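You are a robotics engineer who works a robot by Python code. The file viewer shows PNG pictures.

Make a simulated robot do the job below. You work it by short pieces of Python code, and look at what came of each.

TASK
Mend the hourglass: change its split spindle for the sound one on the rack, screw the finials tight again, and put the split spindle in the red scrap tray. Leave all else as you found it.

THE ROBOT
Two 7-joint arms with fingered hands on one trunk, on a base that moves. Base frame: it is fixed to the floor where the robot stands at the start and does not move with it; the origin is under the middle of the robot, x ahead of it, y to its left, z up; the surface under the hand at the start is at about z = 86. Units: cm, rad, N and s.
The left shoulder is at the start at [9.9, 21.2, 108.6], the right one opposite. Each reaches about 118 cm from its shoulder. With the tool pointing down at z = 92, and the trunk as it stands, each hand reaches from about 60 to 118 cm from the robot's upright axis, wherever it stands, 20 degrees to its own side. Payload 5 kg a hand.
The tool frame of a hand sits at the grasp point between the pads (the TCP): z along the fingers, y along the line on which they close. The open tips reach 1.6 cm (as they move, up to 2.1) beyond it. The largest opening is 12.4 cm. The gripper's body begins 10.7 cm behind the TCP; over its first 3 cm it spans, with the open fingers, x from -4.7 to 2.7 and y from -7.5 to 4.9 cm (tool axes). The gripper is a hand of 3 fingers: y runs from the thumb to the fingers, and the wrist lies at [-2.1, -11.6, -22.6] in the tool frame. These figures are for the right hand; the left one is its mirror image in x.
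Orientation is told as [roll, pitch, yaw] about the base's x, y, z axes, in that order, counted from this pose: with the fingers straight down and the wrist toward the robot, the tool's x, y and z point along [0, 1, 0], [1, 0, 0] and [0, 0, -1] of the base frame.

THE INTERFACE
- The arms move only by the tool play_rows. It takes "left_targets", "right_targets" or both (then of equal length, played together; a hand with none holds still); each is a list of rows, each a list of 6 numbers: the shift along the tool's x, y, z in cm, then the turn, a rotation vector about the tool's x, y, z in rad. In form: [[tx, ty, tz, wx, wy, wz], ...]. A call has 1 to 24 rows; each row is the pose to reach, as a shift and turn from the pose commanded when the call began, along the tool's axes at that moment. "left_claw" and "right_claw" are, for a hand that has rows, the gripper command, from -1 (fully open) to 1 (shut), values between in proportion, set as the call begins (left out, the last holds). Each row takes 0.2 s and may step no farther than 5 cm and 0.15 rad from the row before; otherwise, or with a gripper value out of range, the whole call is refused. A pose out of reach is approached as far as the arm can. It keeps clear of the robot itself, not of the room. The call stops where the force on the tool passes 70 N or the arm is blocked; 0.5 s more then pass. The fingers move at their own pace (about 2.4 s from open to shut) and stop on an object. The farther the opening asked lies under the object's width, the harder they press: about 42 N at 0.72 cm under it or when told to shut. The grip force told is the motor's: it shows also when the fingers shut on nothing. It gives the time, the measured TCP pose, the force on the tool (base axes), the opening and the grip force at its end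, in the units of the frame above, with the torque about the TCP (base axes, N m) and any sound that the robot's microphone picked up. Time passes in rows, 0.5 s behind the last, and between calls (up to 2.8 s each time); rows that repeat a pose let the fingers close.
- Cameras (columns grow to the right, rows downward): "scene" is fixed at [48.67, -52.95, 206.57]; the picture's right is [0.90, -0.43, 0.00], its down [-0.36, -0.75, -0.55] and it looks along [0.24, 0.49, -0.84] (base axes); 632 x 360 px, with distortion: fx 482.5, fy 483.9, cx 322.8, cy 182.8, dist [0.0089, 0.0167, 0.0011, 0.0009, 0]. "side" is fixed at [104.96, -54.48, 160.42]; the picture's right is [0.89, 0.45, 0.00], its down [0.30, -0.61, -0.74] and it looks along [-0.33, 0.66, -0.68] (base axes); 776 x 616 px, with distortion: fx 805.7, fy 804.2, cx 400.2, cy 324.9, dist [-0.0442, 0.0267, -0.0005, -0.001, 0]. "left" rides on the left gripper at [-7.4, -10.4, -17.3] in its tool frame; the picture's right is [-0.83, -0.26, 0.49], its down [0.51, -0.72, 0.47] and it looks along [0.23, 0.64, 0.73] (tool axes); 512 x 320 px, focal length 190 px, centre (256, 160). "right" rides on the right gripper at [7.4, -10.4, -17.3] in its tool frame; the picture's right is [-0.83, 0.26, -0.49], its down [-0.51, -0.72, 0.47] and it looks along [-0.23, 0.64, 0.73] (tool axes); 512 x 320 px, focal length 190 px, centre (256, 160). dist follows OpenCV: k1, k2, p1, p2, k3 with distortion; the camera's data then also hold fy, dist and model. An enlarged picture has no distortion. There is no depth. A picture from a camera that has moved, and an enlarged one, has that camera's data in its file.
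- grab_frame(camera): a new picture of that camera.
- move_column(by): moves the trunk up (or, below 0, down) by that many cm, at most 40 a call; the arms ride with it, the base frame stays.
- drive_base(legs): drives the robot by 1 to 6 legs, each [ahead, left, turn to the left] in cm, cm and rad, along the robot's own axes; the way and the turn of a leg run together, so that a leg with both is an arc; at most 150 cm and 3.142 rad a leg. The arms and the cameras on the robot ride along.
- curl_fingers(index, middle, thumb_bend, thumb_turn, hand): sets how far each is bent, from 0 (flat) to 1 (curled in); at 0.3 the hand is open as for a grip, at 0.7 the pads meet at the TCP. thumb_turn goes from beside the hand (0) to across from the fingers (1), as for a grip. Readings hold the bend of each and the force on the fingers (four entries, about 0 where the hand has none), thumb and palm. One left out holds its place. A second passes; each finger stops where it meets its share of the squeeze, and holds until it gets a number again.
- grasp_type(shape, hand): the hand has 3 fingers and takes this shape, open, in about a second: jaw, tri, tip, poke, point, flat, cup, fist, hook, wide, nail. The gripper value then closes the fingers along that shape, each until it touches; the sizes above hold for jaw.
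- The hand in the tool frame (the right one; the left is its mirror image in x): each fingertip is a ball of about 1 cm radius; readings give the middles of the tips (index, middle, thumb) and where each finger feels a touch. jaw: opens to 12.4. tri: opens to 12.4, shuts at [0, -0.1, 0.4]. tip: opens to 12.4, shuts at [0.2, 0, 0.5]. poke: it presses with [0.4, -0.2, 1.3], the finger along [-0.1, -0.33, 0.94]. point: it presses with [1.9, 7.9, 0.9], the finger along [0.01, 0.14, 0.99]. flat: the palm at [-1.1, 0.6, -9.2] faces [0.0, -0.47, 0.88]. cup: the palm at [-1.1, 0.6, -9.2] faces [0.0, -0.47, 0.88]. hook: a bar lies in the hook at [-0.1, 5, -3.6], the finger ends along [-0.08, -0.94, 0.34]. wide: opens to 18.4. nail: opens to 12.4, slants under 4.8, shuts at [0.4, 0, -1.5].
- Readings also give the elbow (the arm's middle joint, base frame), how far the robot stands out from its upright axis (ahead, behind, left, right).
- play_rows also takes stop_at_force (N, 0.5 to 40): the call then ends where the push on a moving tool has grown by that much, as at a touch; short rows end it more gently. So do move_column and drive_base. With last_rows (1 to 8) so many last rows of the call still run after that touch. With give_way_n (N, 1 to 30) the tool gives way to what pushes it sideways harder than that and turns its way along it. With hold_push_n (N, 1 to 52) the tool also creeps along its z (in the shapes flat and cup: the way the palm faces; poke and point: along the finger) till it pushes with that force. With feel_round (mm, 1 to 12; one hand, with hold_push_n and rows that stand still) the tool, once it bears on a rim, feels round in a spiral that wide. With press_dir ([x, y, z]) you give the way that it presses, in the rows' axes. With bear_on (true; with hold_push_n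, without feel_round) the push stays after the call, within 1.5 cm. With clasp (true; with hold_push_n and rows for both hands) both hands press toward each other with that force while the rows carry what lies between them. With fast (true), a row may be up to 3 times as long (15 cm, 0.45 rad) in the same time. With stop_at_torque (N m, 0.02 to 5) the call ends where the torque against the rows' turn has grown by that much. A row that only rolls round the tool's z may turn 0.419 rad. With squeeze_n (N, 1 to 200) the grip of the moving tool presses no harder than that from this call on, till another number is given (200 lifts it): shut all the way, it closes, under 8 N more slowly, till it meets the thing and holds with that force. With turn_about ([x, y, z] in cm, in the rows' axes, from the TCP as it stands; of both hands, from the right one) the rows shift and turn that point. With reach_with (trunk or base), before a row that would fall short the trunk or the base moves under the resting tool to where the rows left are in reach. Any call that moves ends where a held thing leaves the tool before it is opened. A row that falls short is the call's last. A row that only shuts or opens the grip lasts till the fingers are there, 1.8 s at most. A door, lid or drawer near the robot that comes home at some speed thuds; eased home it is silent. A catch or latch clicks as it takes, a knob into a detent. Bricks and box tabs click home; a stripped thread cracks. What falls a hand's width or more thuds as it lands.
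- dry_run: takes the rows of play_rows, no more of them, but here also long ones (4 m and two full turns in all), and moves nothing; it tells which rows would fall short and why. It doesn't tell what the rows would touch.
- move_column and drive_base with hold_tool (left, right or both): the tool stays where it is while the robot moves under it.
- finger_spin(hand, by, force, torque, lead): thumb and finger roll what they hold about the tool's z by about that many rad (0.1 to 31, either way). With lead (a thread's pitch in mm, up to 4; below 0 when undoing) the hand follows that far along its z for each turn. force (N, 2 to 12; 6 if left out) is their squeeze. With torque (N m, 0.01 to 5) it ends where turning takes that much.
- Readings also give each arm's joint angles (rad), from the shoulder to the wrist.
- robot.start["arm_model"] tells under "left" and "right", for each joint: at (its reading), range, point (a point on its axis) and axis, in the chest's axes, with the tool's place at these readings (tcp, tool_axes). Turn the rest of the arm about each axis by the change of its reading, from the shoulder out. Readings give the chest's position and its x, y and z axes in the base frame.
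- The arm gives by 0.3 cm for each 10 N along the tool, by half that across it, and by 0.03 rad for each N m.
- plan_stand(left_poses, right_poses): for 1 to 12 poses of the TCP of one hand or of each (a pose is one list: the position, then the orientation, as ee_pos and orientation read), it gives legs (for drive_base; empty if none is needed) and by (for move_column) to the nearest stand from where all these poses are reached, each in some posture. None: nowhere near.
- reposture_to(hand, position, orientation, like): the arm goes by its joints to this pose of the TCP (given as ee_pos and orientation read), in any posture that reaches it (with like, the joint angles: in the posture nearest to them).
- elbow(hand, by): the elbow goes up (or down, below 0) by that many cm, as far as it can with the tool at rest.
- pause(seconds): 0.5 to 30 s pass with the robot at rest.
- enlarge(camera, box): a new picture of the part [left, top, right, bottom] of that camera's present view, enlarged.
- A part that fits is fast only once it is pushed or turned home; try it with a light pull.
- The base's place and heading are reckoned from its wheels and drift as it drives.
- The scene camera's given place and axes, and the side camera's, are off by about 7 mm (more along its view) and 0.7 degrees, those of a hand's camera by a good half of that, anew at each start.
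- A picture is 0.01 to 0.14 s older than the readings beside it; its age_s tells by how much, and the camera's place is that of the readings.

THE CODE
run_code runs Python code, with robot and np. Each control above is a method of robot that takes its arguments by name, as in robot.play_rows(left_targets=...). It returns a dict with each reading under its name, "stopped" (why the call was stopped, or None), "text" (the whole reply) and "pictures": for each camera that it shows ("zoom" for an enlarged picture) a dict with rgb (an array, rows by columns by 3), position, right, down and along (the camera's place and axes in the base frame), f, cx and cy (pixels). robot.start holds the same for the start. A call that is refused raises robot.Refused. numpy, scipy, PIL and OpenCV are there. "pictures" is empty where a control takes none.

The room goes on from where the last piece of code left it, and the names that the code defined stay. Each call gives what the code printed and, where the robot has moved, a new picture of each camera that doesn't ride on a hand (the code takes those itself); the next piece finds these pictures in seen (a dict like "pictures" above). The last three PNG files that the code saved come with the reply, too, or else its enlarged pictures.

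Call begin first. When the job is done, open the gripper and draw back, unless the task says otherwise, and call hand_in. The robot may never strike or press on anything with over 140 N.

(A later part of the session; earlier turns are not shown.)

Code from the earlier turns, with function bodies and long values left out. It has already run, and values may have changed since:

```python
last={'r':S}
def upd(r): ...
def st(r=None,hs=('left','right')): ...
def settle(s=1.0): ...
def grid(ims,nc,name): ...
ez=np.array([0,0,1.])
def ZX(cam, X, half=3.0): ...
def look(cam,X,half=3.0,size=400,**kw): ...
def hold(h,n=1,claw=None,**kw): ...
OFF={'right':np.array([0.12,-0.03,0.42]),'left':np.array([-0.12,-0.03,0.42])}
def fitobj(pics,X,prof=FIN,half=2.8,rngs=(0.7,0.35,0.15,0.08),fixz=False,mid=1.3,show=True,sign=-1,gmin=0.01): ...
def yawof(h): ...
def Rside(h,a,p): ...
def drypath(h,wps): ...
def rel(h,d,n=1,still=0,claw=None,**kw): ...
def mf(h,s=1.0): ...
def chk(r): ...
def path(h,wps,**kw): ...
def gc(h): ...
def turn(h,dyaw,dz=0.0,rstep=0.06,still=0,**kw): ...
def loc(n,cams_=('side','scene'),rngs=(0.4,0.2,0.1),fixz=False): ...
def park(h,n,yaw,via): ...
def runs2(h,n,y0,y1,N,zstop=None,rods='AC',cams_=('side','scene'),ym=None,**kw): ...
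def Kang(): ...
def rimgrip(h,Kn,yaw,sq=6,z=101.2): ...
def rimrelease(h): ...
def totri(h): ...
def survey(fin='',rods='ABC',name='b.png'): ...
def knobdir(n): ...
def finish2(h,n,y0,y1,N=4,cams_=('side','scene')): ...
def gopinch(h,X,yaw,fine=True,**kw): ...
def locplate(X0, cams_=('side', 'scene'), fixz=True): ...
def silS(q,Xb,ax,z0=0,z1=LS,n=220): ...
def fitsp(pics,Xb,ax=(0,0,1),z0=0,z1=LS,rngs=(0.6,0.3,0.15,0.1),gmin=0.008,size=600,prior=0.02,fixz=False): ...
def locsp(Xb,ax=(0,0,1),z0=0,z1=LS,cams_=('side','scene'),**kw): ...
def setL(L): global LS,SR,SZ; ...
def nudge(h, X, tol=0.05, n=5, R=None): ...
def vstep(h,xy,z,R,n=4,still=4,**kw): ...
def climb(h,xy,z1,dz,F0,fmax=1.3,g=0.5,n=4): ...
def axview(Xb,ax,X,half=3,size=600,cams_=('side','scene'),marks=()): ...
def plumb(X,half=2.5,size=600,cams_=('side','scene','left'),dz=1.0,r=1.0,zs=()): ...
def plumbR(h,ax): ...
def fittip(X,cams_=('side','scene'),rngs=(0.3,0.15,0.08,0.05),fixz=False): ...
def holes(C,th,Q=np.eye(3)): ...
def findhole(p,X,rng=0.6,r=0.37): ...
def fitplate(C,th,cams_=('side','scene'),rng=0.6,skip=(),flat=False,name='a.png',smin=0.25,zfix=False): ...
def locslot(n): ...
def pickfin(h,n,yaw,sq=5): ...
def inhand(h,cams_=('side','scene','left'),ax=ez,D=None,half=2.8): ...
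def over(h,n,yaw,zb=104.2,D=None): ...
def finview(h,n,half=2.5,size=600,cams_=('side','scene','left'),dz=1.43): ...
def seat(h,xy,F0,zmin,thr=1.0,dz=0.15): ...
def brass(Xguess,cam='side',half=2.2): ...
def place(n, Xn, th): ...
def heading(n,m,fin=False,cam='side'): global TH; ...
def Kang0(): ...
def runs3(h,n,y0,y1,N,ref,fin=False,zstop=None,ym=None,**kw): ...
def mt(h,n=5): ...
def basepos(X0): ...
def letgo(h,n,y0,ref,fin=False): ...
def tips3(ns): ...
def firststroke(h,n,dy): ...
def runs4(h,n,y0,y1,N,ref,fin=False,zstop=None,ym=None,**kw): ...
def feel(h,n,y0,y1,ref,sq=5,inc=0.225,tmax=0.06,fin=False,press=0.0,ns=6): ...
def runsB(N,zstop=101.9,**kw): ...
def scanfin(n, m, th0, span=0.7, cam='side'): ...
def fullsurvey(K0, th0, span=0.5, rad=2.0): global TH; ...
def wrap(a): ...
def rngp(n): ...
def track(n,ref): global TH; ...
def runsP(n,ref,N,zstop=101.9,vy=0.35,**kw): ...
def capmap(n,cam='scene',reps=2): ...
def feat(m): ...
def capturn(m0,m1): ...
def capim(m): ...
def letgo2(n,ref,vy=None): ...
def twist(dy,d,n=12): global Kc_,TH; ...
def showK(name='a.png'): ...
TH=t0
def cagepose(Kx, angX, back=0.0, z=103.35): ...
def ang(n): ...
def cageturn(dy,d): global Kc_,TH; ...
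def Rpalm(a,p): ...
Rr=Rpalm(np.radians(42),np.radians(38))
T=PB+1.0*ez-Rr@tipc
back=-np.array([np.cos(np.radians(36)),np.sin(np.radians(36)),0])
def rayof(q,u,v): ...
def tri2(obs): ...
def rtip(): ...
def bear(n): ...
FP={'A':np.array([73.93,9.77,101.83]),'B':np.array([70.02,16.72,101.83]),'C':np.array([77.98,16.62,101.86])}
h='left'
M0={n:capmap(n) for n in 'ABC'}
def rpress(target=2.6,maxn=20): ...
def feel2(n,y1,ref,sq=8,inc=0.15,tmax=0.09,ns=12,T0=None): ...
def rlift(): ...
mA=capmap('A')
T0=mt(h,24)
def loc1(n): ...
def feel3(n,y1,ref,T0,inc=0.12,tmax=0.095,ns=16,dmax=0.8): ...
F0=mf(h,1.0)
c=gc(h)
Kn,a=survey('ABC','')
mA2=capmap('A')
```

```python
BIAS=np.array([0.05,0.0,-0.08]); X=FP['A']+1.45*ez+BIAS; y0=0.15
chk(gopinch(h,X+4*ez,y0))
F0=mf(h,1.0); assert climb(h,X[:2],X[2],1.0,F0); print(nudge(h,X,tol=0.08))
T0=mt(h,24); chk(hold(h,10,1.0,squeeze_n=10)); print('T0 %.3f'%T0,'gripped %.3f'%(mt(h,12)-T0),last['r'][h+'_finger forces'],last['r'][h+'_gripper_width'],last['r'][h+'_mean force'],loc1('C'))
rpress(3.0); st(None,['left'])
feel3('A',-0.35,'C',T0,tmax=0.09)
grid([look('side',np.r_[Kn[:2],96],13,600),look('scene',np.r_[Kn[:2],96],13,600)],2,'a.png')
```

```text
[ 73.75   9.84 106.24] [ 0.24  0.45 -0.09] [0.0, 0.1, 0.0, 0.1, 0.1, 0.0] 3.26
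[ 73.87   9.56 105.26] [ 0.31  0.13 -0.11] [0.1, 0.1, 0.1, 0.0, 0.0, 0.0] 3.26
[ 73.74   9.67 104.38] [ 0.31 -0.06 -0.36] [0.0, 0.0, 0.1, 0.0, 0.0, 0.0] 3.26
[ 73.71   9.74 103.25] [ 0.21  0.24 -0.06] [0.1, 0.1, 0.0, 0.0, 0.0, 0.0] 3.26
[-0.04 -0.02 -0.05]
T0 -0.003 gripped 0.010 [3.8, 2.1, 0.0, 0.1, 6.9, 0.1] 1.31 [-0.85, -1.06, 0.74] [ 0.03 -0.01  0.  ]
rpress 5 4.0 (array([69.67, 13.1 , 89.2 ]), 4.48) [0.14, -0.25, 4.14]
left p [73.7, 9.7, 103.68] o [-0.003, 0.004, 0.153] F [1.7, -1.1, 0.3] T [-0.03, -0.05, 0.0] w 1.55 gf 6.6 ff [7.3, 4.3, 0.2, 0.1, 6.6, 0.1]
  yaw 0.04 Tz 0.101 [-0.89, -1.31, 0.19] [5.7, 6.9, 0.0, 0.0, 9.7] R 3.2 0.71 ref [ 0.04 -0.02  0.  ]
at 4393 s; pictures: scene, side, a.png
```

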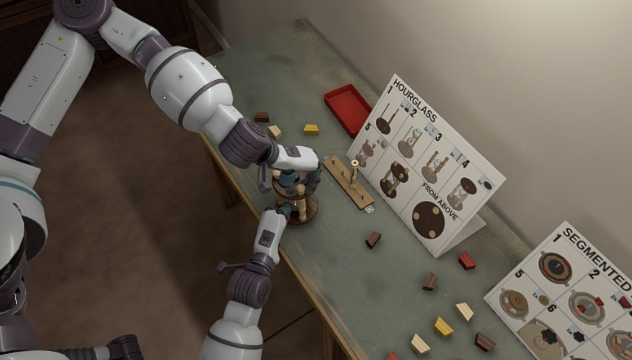

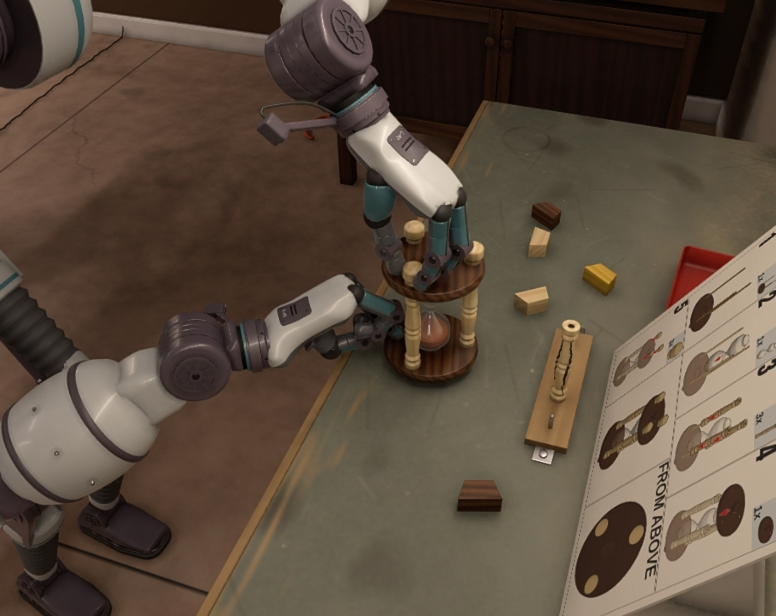

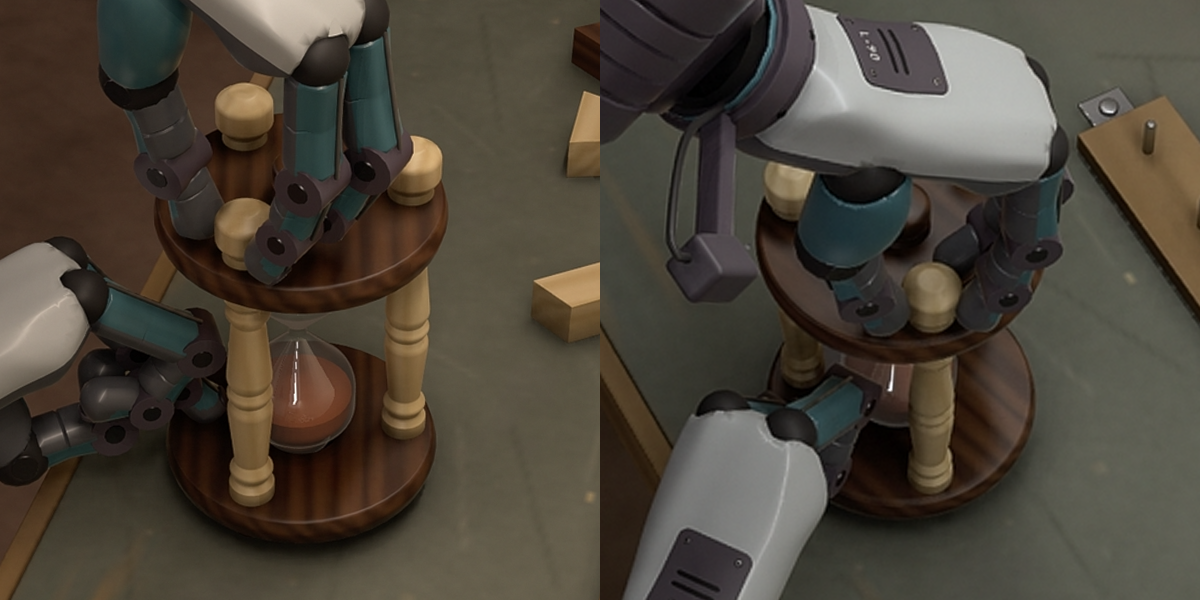

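```python
feel3('A',yawof(h)-0.07,'C',T0,inc=0.07,tmax=0.09)
turn(h,0.06,rstep=0.03,still=2)
rlift()
hold(h,2,0.62); hold(h,2,0.45)
F0=mf(h,1.0); c=gc(h); print(climb(h,c[:2],c[2]+5,1.25,F0))
chk(gopinch(h,np.r_[FP['A'][:2],108.9],0.2,fine=False))
FP['A']=loc('A')[0]
mA3=capmap('A'); print(capturn(mA2,mA3))
# now over B
kd=knobdir('B'); yB=kd-np.radians(62); print(np.degrees(kd),yB)
XB=FP['B']+1.45*ez
print(drypath(h,[(XB+7*ez,[0,0,-0.8]),(XB+6*ez,[0,0,yB]),(XB+0.45*ez,[0,0,yB]),(XB+0.45*ez,[0,0,yB-0.7])]))
```

```text
yaw -0.03 Tz 0.066 [-0.97, -0.06, -0.01] [4.9, 4.6, 0.0, 0.1, 9.0] R 3.0 0.7 ref [ 0.06 -0.05  0.  ]
rlift 2 (array([69.58, 13.3 , 89.74]), 4.52) 0.71
[ 73.62   9.77 104.47] [ 0.24 -0.1  -0.06] [0.0, 0.0, 0.0, 0.0, 0.0, 0.0] 3.23
[ 73.6    9.67 105.7 ] [ 0.24 -0.28 -0.08] [0.1, 0.0, 0.0, 0.0, 0.0, 0.1] 3.23
[ 73.71   9.55 107.08] [0.15 0.04 0.  ] [0.0, 0.0, 0.0, 0.0, 0.1, 0.0] 3.23
[ 73.65   9.66 108.08] [ 0.08  0.04 -0.23] [0.0, 0.0, 0.1, 0.0, 0.1, 0.1] 3.23
True
[(-2, 0.89), (56, 0.29), (-60, 0.25)]
-34.373786402280324 -1.6820398853335319
every row is in reach
at 4420 s; pictures: scene, side, 6371_zoom.png, 6373_zoom.png, 6375_zoom.png
```

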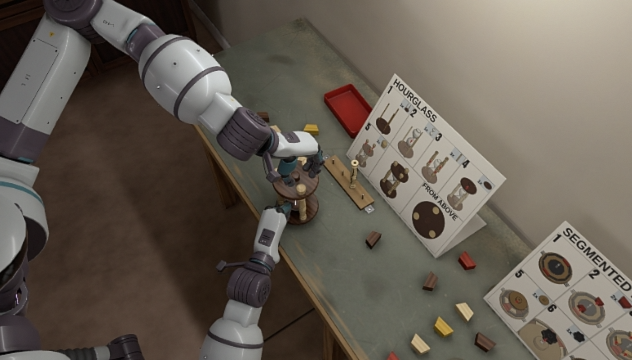

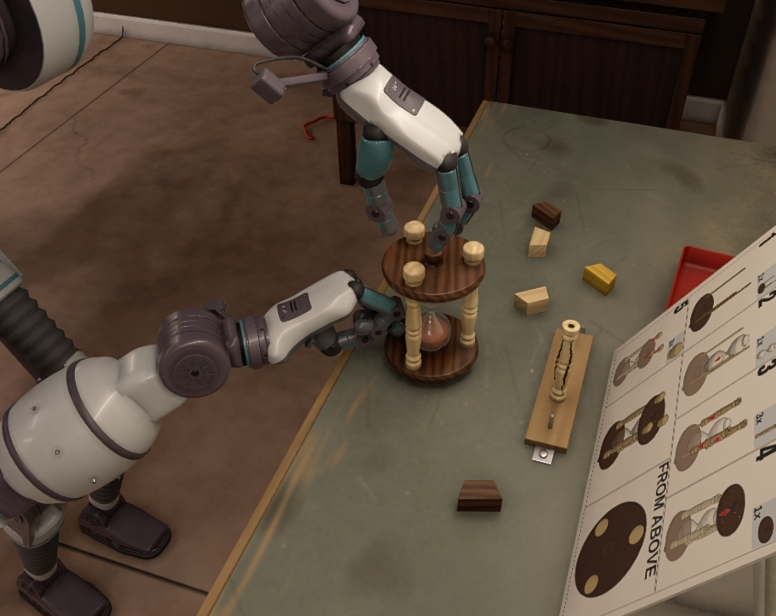

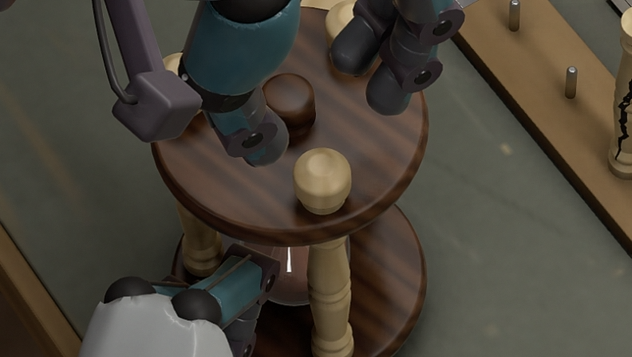

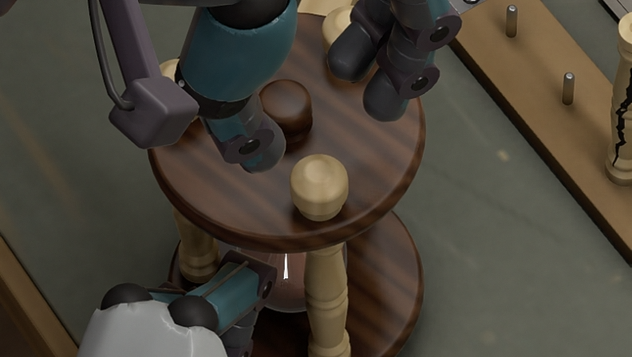

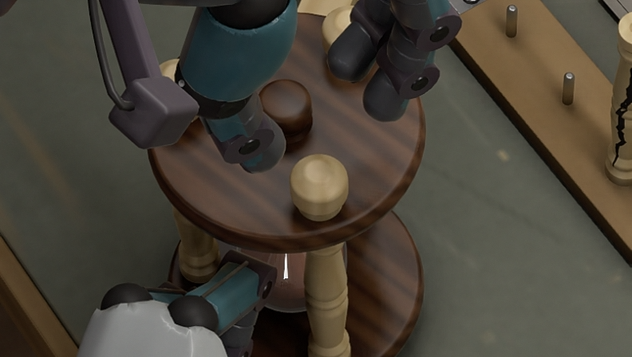

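```python
chk(gopinch(h,XB+7*ez,-0.8,fine=False)); chk(gopinch(h,XB+6.5*ez,-2.6,fine=False)); settle(0.5)
Kn,a=survey('ABC','')
mB=capmap('B')
kd=knobdir('B'); yB=kd-np.radians(65)
BIAS=np.array([-0.05,-0.05,-0.12]); X=FP['B']+1.45*ez+BIAS
chk(gopinch(h,X+4*ez,yB))
F0=mf(h,1.0); assert climb(h,X[:2],X[2],1.0,F0); print(nudge(h,X,tol=0.08), yawof(h), rtip())
grid([look('side',np.r_[Kn[:2],100],9,600),look('scene',np.r_[Kn[:2],100],9,600)],2,'a.png')
```

```text
A [ 73.72   9.68 101.83] 0.012
B [ 70.27  16.86 101.83] 0.012
C [ 78.21  16.24 101.86] 0.011
[np.float64(7.97), np.float64(7.97), np.float64(7.96)]
K [74.07 14.26  0.  ] moved [ 0.04 -0.2 ] turned 1.2
[ 70.32  16.82 106.16] [0.2  0.24 0.07] [0.0, 0.0, 0.0, 0.1, 0.0, 0.0] 3.23
[ 70.27  16.94 105.2 ] [0.   0.46 0.01] [0.0, 0.0, 0.0, 0.0, 0.0, 0.0] 3.23
[ 70.    16.86 104.23] [0.35 0.38 0.14] [0.1, 0.1, 0.0, 0.1, 0.0, 0.0] 3.23
[ 70.22  16.68 103.2 ] [-0.03  0.24  0.39] [0.0, 0.0, 0.0, 0.0, 0.0, 0.0] 3.23
[-0.01  0.01  0.04] -1.73 (array([69.52, 13.33, 89.69]), 4.64)
at 4440 s; pictures: scene, side, b.png, a.png
```

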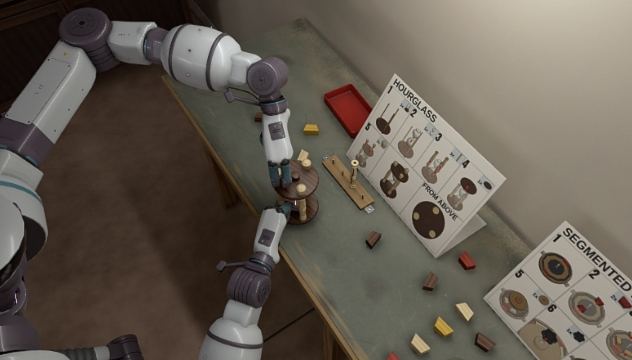

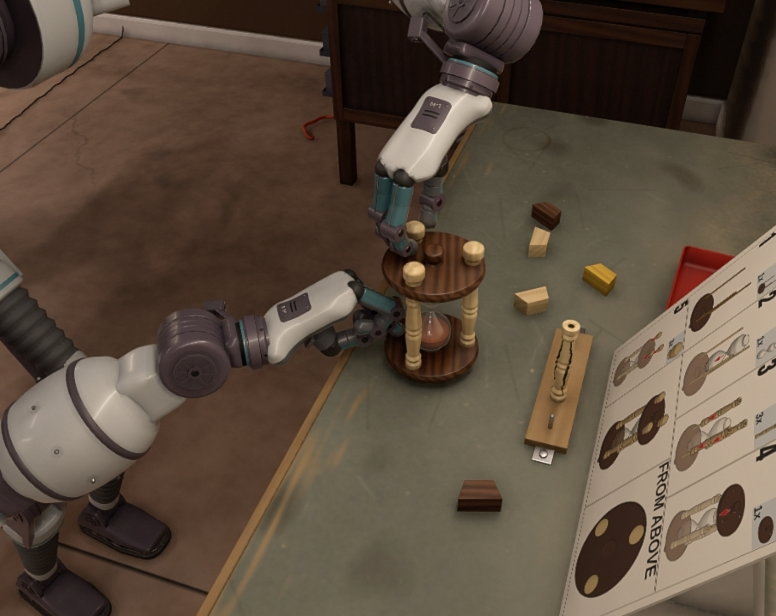

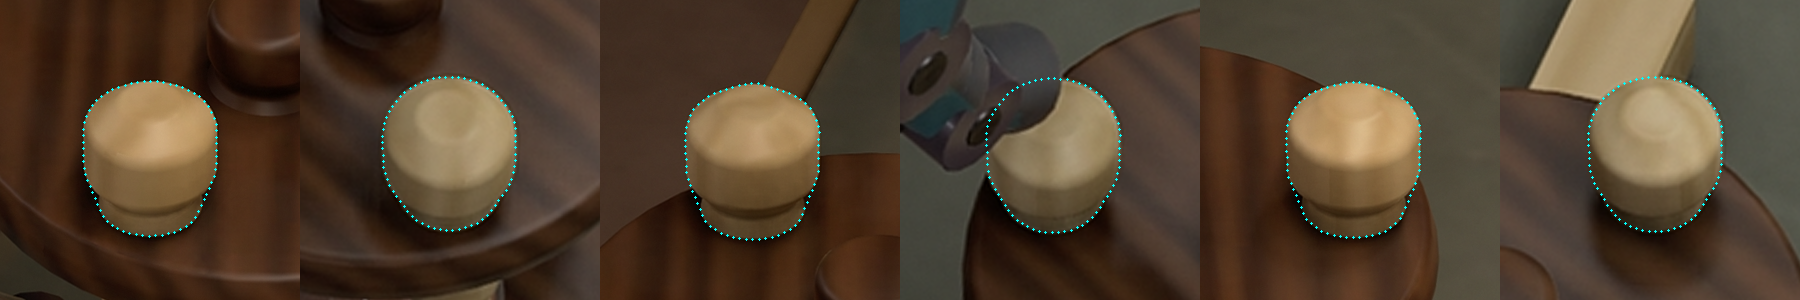

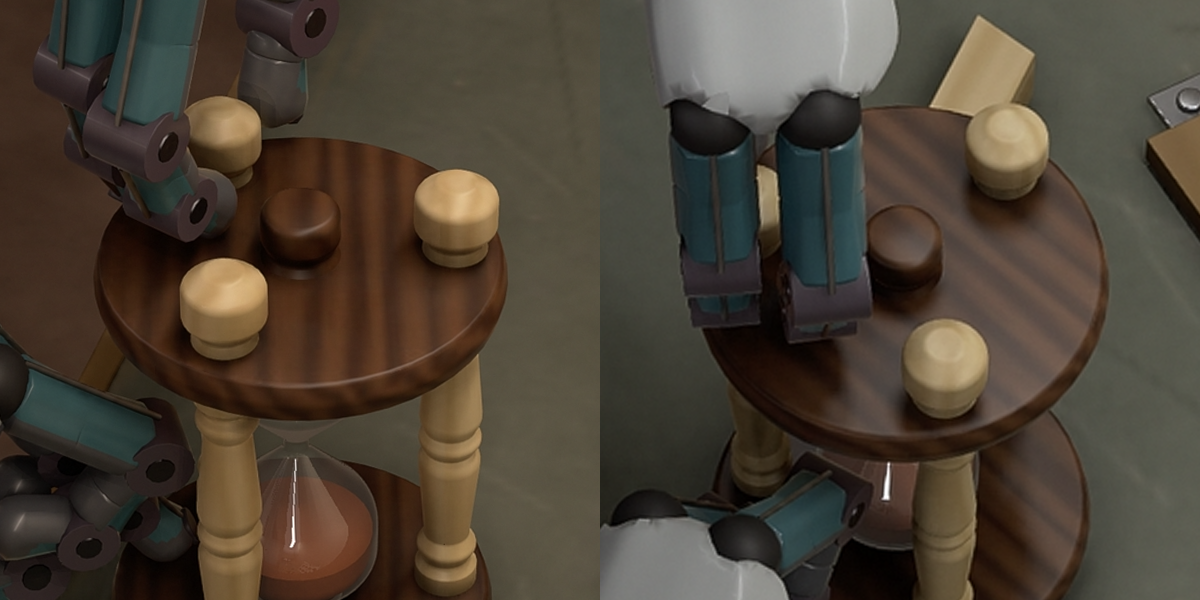

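```python
T0=mt(h,24); chk(hold(h,10,1.0,squeeze_n=10)); print('T0 %.3f'%T0,'gripped %.3f'%(mt(h,12)-T0),last['r'][h+'_finger forces'],last['r'][h+'_gripper_width'],last['r'][h+'_mean force'],loc1('C'),loc1('A'))
if np.linalg.norm(loc1('C'))<0.7:
    rpress(3.0); st(None,['left'])
    feel3('B',-2.3,'C',T0,tmax=0.092)
grid([look('side',np.r_[Kn[:2],96],13,600),look('scene',np.r_[Kn[:2],96],13,600)],2,'a.png')
```

```text
T0 -0.003 gripped -0.003 [7.4, 3.8, 0.0, 0.0, 9.4, 0.0] 1.44 [-0.9, 0.28, -0.19] [0.   0.01 0.  ] [-0.11  0.09  0.  ]
rpress 5 5.0 (array([69.36, 12.98, 89.08]), 4.88) [2.07, 0.85, 5.11]
left p [70.2, 16.84, 103.57] o [0.001, 0.007, -1.73] F [-1.0, 0.3, -0.4] T [-0.04, 0.04, 0.02] w 1.44 gf 10.0 ff [7.3, 4.2, 0.0, 0.1, 9.4, 0.1]
  yaw -1.85 Tz 0.037 [-0.38, -0.29, 0.07] [6.5, 3.7, 0.1, 0.1, 6.0] R 7.5 0.74 ref [-0.04 -0.39  0.  ]
  yaw -1.97 Tz 0.090 [-0.63, -1.31, -0.26] [6.2, 6.8, 0.0, 0.0, 7.9] R 7.9 0.74 ref [-0.06 -0.59  0.  ]
  yaw -2.08 Tz 0.089 [-0.24, -1.7, 0.39] [6.3, 6.8, 0.1, 0.0, 8.1] R 7.9 0.74 ref [-0.2  -0.72  0.  ]
  yaw -2.21 Tz 0.116 [0.31, -2.04, -0.2] [6.2, 7.2, 0.0, 0.1, 8.2] R 7.8 0.74 ref [-0.16 -0.86  0.  ]
at 4512 s; pictures: scene, side, a.png
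```

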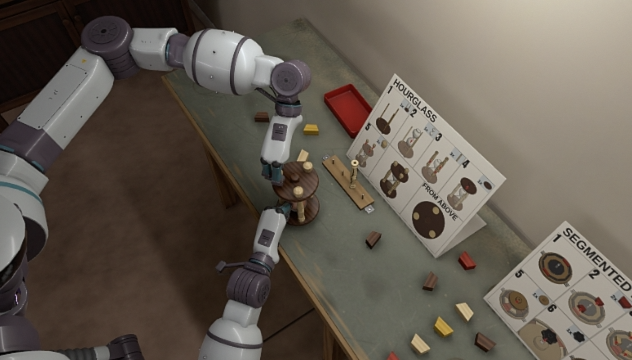

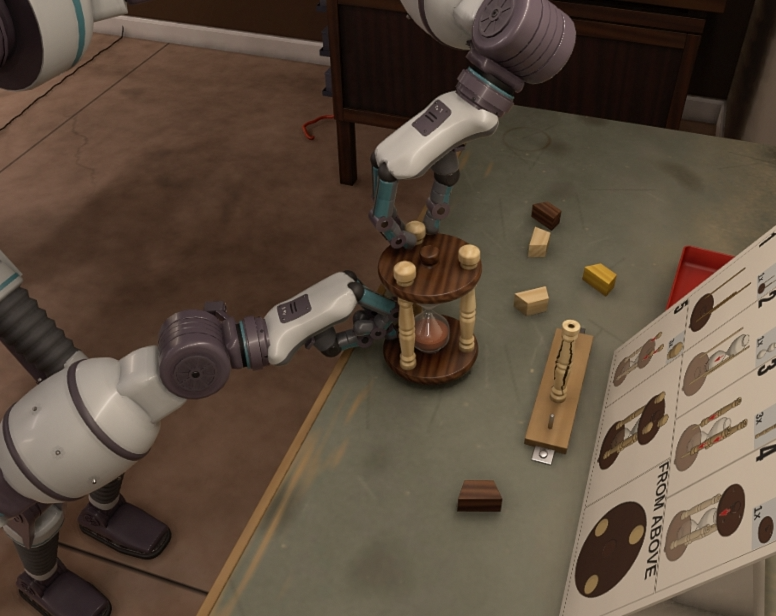

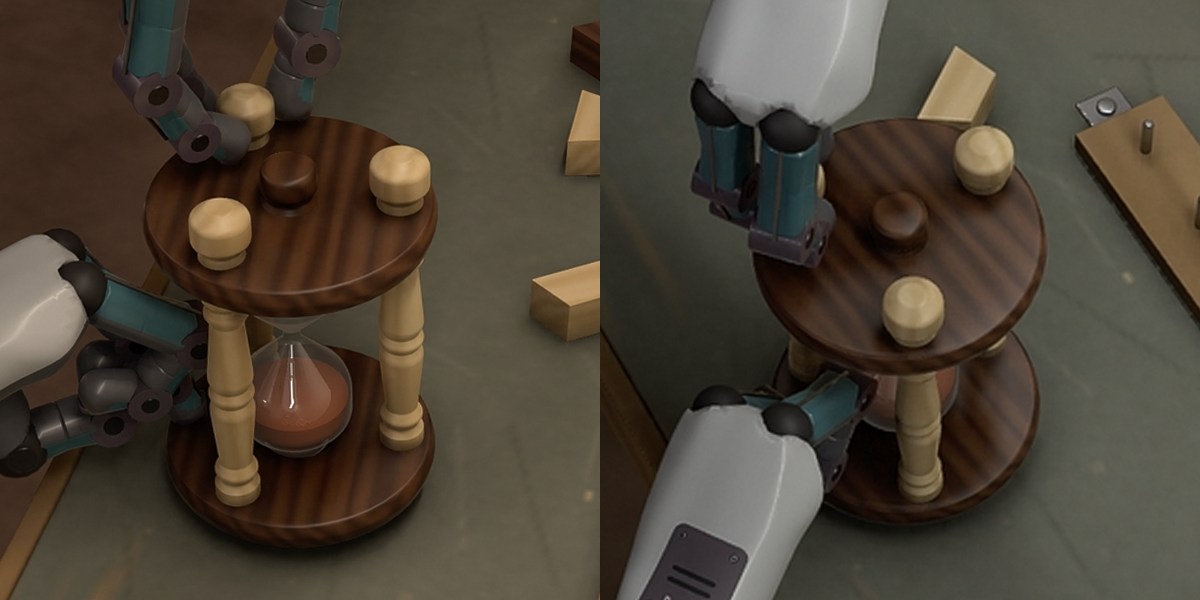

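```python
turn(h,0.07,rstep=0.03,still=2); print('Tz %.3f'%(mt(h,10)-T0))
rlift(); st(None,['right'])
r=rel('right',2.0*back+0.6*ez,6,2,stop_at_force=3); print(rtip())
hold(h,2,0.62); hold(h,2,0.45)
F0=mf(h,1.0); c=gc(h); print(climb(h,c[:2],c[2]+5,1.25,F0))
chk(gopinch(h,np.r_[FP['B'][:2]+[0,1],110.5],-2.4,fine=False))
r=rel('right',5.0*back+3*ez,6,2,stop_at_force=3); print(rtip())
Kn,a=fullsurvey(Kn,TH-0.15)
print(capturn(mB,capmap('B')))
```

```text
Tz 0.015
rlift 1 (array([69.66, 13.33, 89.63]), 4.5) 0.71
right p [69.72, 12.68, 89.81] o [-0.011, -0.907, 0.743] F [0.7, -0.7, 0.7] T [0.02, -0.01, 0.02] w 0.0 gf 0.0 ff [0.0, 0.1, 0.0, 0.0, 0.0, 0.1]
(array([68.05, 12.15, 90.15]), 6.38)
[ 70.25  16.8  104.36] [0.08 0.08 0.15] [0.0, 0.0, 0.0, 0.1, 0.1, 0.0] 3.15
[ 70.33  16.89 105.57] [-0.24  0.09  0.02] [0.1, 0.1, 0.0, 0.0, 0.0, 0.0] 3.15
[ 70.1  16.9 106.9] [-0.13  0.21  0.35] [0.0, 0.0, 0.0, 0.0, 0.1, 0.1] 3.15
[ 70.25  16.96 108.05] [-0.71  0.09 -0.22] [0.0, 0.1, 0.1, 0.0, 0.0, 0.0] 3.15
[ 70.29  17.05 108.24] [-0.35 -0.08  0.23] [0.1, 0.0, 0.1, 0.0, 0.0, 0.0] 3.15
True
(array([64.06,  9.13, 93.25]), 11.24)
score 0.72
A [ 73.21   9.4  101.82] 0.012
B [ 70.41  16.85 101.85] 0.012
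C [ 78.27  15.54 101.85] 0.011
[np.float64(7.95), np.float64(7.96), np.float64(7.95)]
K [73.96 13.93  0.  ] moved [-0.06 -0.53] turned -3.8
[(-136, 0.19), (62, 0.17), (148, 0.16)]
at 4541 s; pictures: scene, side, b.png
```

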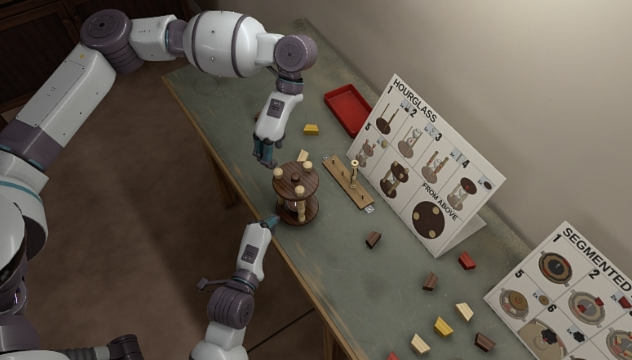

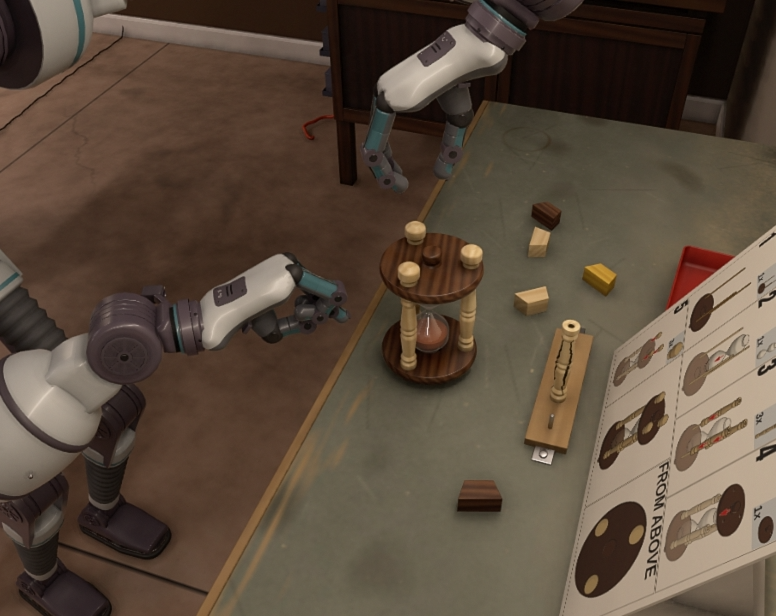

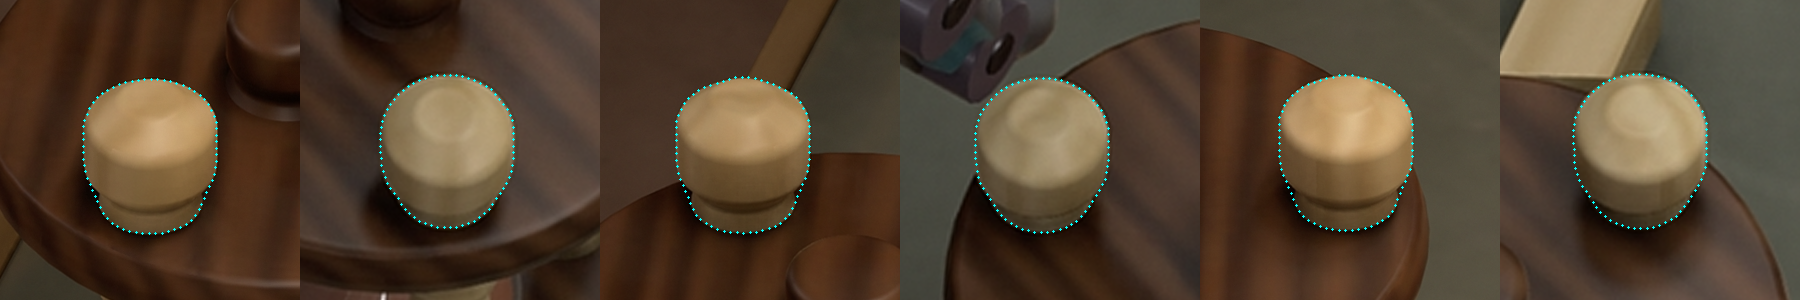

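```python
print('B total',capturn(M0['B'],capmap('B')))
path('right',[(T+9*back+6*ez,Rr),((62,-15,110),Rr),((62,-30,114),[0,0,0.2])])
upd(robot.grasp_type(shape='jaw',hand='right'))
path('left',[((72,22,116),[0,0,-1.4]),((76,30,116),[0,0,-0.45])])
Xs,axs,ims=locsp((91.6,13.55,87.3))
TC=np.array([105,40,87.5])
ims2=[look('scene',TC,13,600),look('side',TC,13,600)]
grid(ims,2,'a.png'); grid(ims2,2,'b.png')
```

```text
B total [(-20, 0.9), (58, 0.28), (-90, 0.21)]
right [61.81, 5.8, 95.49] [-0.008, -0.905, 0.74] elbow [18.95, -41.26, 78.69] [0.707, 0.475, -0.564, 2.323, -2.827, 0.611, -2.899]
right [62.47, -14.71, 109.83] [0.01, -0.911, 0.725] elbow [16.55, -63.46, 100.48] [0.761, 1.107, -0.239, 2.407, -2.293, 0.4, -2.728]
right [61.72, -30.09, 113.96] [0.002, 0.001, 0.196] elbow [28.42, -63.58, 111.86] [1.52, 1.122, -0.492, 2.213, -1.873, 1.667, -2.489]
left [71.95, 22.0, 115.97] [0.001, 0.004, -1.401] elbow [35.78, 58.41, 132.01] [-0.67, 2.178, 1.401, 1.646, 2.234, -1.223, -0.766]
left [76.1, 30.09, 115.98] [-0.003, -0.002, -0.45] elbow [29.92, 61.41, 134.53] [-0.461, 2.07, 1.169, 1.785, 1.714, -1.009, 0.258]
spindle bottom [91.76 13.89 87.3 ] top [91.53 13.49 99.29] tilt deg [-1.11 -1.92] err 0.023
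at 4553 s; pictures: scene, side, a.png, b.png
```

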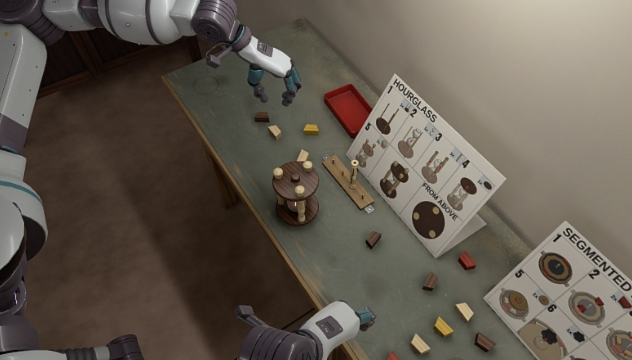

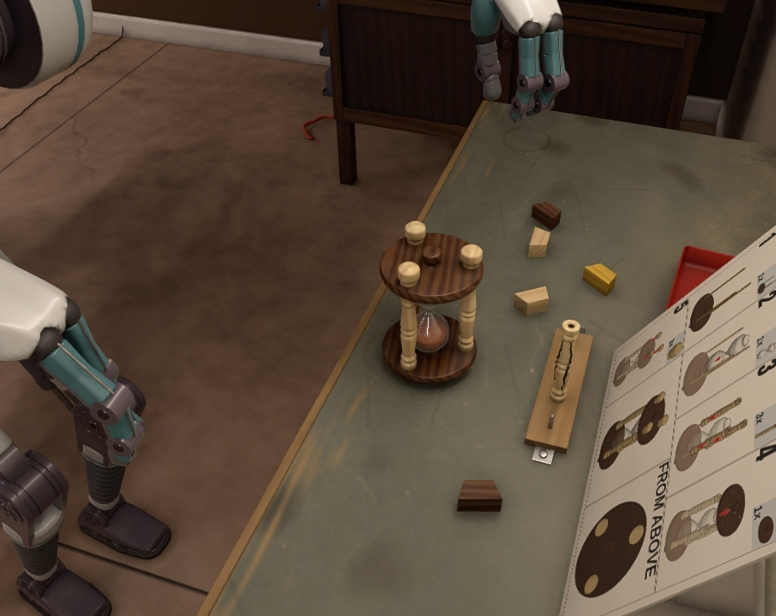

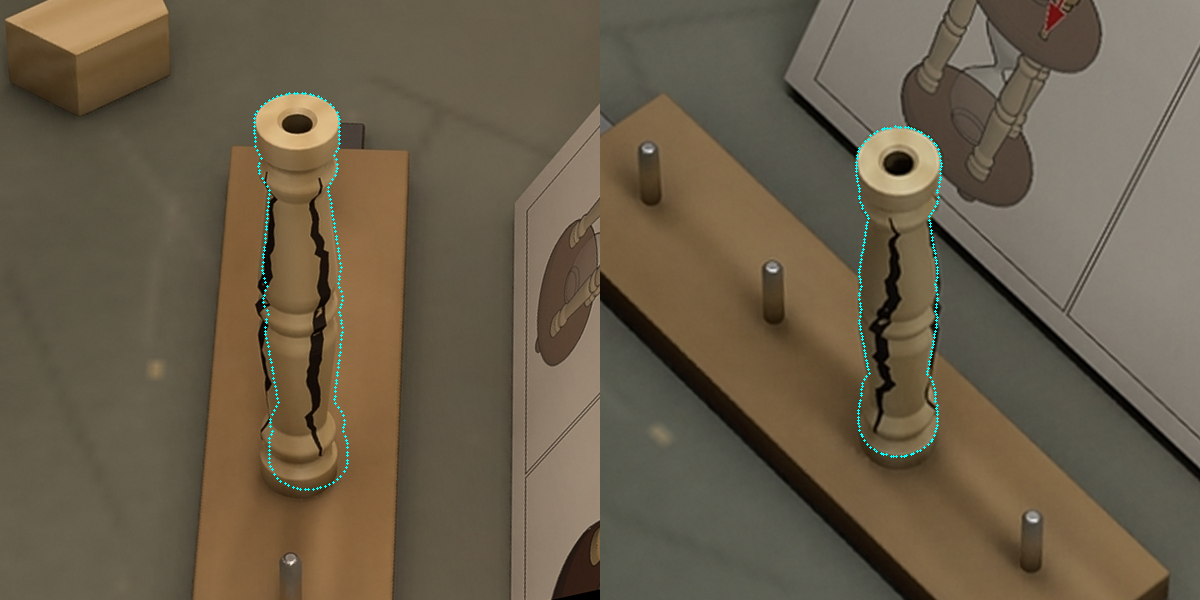

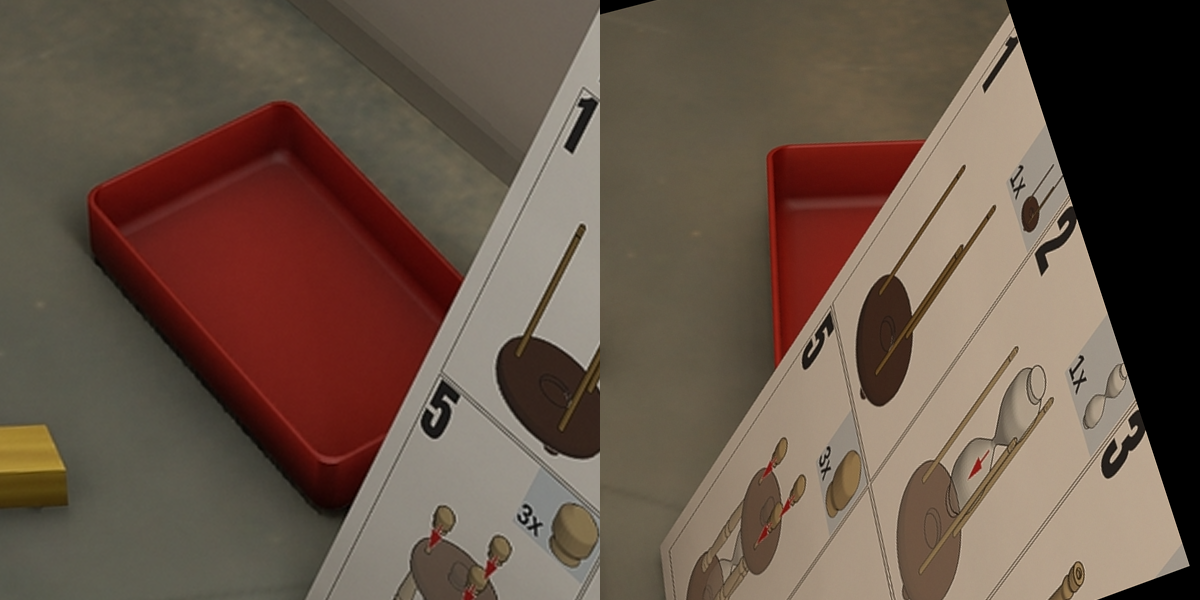

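```python
X1,e=tri2([(ims2[0],92,194),(ims2[1],171,152)]); print(X1,e)
def onz(q,u,v,z):
    o,d=rayof(q,u,v); return o+d*(z-o[2])/d[2]
zr=X1[2]
TCs=[onz(ims2[0],u,v,zr) for u,v in [(84,193),(282,96),(324,468)]]; print(TCs)
TCs.append(TCs[1]+TCs[2]-TCs[0]); TCc=np.mean(TCs,0); print(TCc,np.linalg.norm(TCs[1]-TCs[0]),np.linalg.norm(TCs[2]-TCs[0]),np.degrees(np.arctan2(*(TCs[0]-TCs[2])[1::-1])))
print(onz(ims2[0],94,258,86.15),onz(ims2[0],330,513,86.15))
```

```text
[99.3  48.13 89.83] [array([-0.58,  2.43]), array([ 1.36, -2.  ])]
[array([99.12, 48.47, 89.83]), array([109.62,  49.15,  89.83]), array([99.92, 29.75, 89.83])]
[104.77  39.45  89.83] 10.517340892070933 18.74062034590558 92.462253729682
[99.15 47.94 86.15] [100.48  30.14  86.15]
at 4553 s; pictures: none, as the robot has not moved
```

```python
SP=np.array([91.57,13.52,93.5])
def Rs(a,p):
    z=np.array([np.cos(a)*np.cos(p),np.sin(a)*np.cos(p),-np.sin(p)]); x=np.array([-np.cos(a)*np.sin(p),-np.sin(a)*np.sin(p),-np.cos(p)])
    return np.stack([x,np.cross(z,x),z],1)
print(np.allclose(Rs(-1,0.3),Rside('left',-1,0.3)))
for a_ in (-70,-80,-90):
  for p_ in (12,20,28):
    Rg=Rs(np.radians(a_),np.radians(p_)); Rl=Rs(np.radians(-88),np.radians(90+p_)); Rm=Rs(np.radians(a_),np.radians(55))
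    G=SP-Rg@OFF[h]; bk=-Rg[:,2]
    wps=[((88,28,112),Rm),(G+9*bk+5*ez,Rg),(G+5*bk,Rg),(G,Rg),(G+6*ez,Rg),((90,32,104),Rm),((100,39,98),Rl),((104.5,39,88.2),Rl)]
    wr=G+Rg@np.array([2.1,-11.6,-22.6])
    print(a_,p_,wr,drypath(h,wps)[:260])
```

```text
True
-70 12 [72.81 31.15 96.24] every row is in reach
-70 20 [73.02 30.58 99.41] left hand would fall short: row 8 (row 8: joint 1, 2 at its end (1 is at the shoulder); short by 2.0 cm and 0.0 rad; another posture of the arm reaches the last pose; with reach_with the robot looks for a place from which the rows are in reach)
-70 28 [ 73.37  29.6  102.47] left hand would fall short: row 8 (row 8: joint 1, 2 at its end (1 is at the shoulder); short by 4.5 cm and 0.0 rad; another posture of the arm reaches the last pose; with reach_with the robot looks for a place from which the rows are in reach)
-80 12 [76.16 34.14 96.24] left hand would fall short: row 2, 3, 4, 5 (row 2: joint 1, 5 at its end (1 is at the shoulder); short by 2.1 cm and 0.122 rad; another posture of the arm reaches the last pose; with reach_with the robot looks for a place from which the rows are in reach)
-80 20 [76.26 33.54 99.41] left hand would fall short: row 3, 4, 5, 8 (row 3: joint 1, 5 at its end (1 is at the shoulder); short by 5.0 cm and 0.017 rad; another posture of the arm reaches the last pose; with reach_with the robot looks for a place from which the rows are in reach)
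-80 28 [ 76.44  32.52 102.47] left hand would fall short: row 8 (row 8: joint 1, 2 at its end (1 is at the shoulder); short by 4.3 cm and 0.0 rad; another posture of the arm reaches the last pose; with reach_with the robot looks for a place from which the rows are in reach)
-90 12 [79.97 36.5  96.24] left hand would fall short: row 2, 3, 4, 5, 6 (row 2: joint 1, 5 at its end (1 is at the shoulder); short by 2.7 cm and 0.157 rad; another posture of the arm reaches the last pose; with reach_with the robot looks for a place from which the rows are in reach)
-90 20 [79.97 35.9  99.41] left hand would fall short: row 2, 3, 4, 5, 8 (row 2: joint 1, 5 at its end (1 is at the shoulder); short by 0.4 cm and 0.017 rad; another posture of the arm reaches the last pose; with reach_with the robot looks for a place from which the rows are in reach)
-90 28 [ 79.97  34.86 102.47] left hand would fall short: row 8 (row 8: joint 1, 2 at its end (1 is at the shoulder); short by 4.3 cm and 0.0 rad; another posture of the arm reaches the last pose; with reach_with the robot looks for a place from which the rows are in reach)
at 4555 s; pictures: scene, side
```

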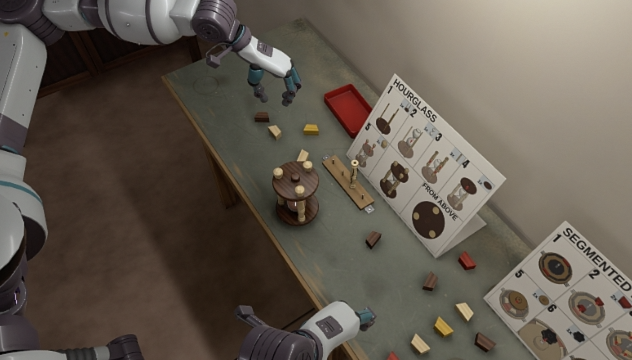

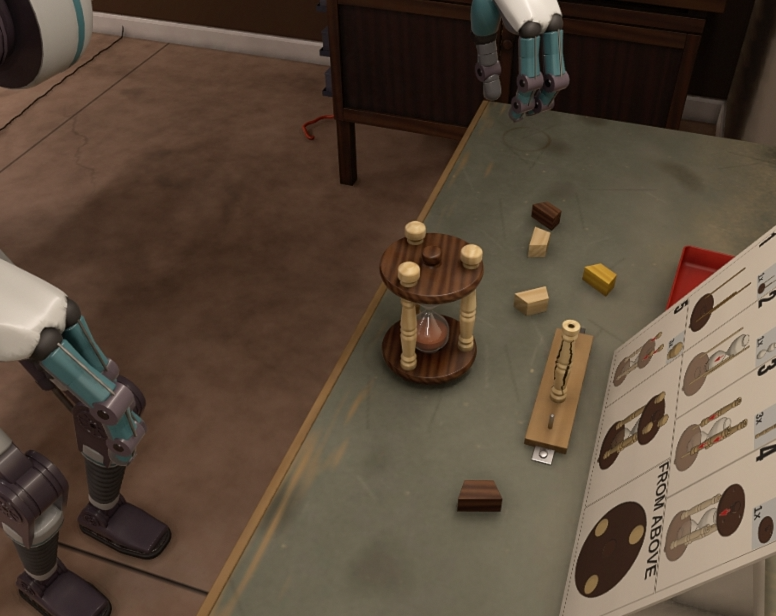

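```python
a_,p_=-71,14
Rg=Rs(np.radians(a_),np.radians(p_)); Rl=Rs(np.radians(-88),np.radians(90+p_)); Rm=Rs(np.radians(a_),np.radians(55))
G=SP-Rg@OFF[h]; bk=-Rg[:,2]
wps=[((88,28,112),Rm),(G+9*bk+8*ez,Rg),(G+5*bk,Rg),(G,Rg),(G+6*ez,Rg),((90,32,104),Rm),((100,39,98),Rl),((104.5,39,88.2),Rl)]
print(drypath(h,wps))
hold(h,4,0.3)
path(h,wps[:2],step=3,rstep=0.1)
grid([look('side',G+[-8,8,4],20,700),look('scene',G+[-8,8,4],20,700)],2,'a.png')
```

```text
left hand would fall short: row 8 (row 8: joint 1, 2 at its end (1 is at the shoulder); short by 0.9 cm and 0.0 rad; another posture of the arm reaches the last pose; with reach_with the robot looks for a place from which the rows are in reach)
left [88.07, 27.84, 111.96] [-0.604, -0.002, 0.33] elbow [33.85, 59.89, 131.79] [-0.614, 2.133, 1.126, 1.669, 1.456, -0.684, 1.311]
left [88.36, 22.2, 104.07] [-1.303, 0.02, 0.332] elbow [33.12, 61.73, 117.58] [-1.18, 2.058, 1.463, 1.696, 0.309, -0.047, 2.611]
at 4563 s; pictures: scene, side, a.png
```

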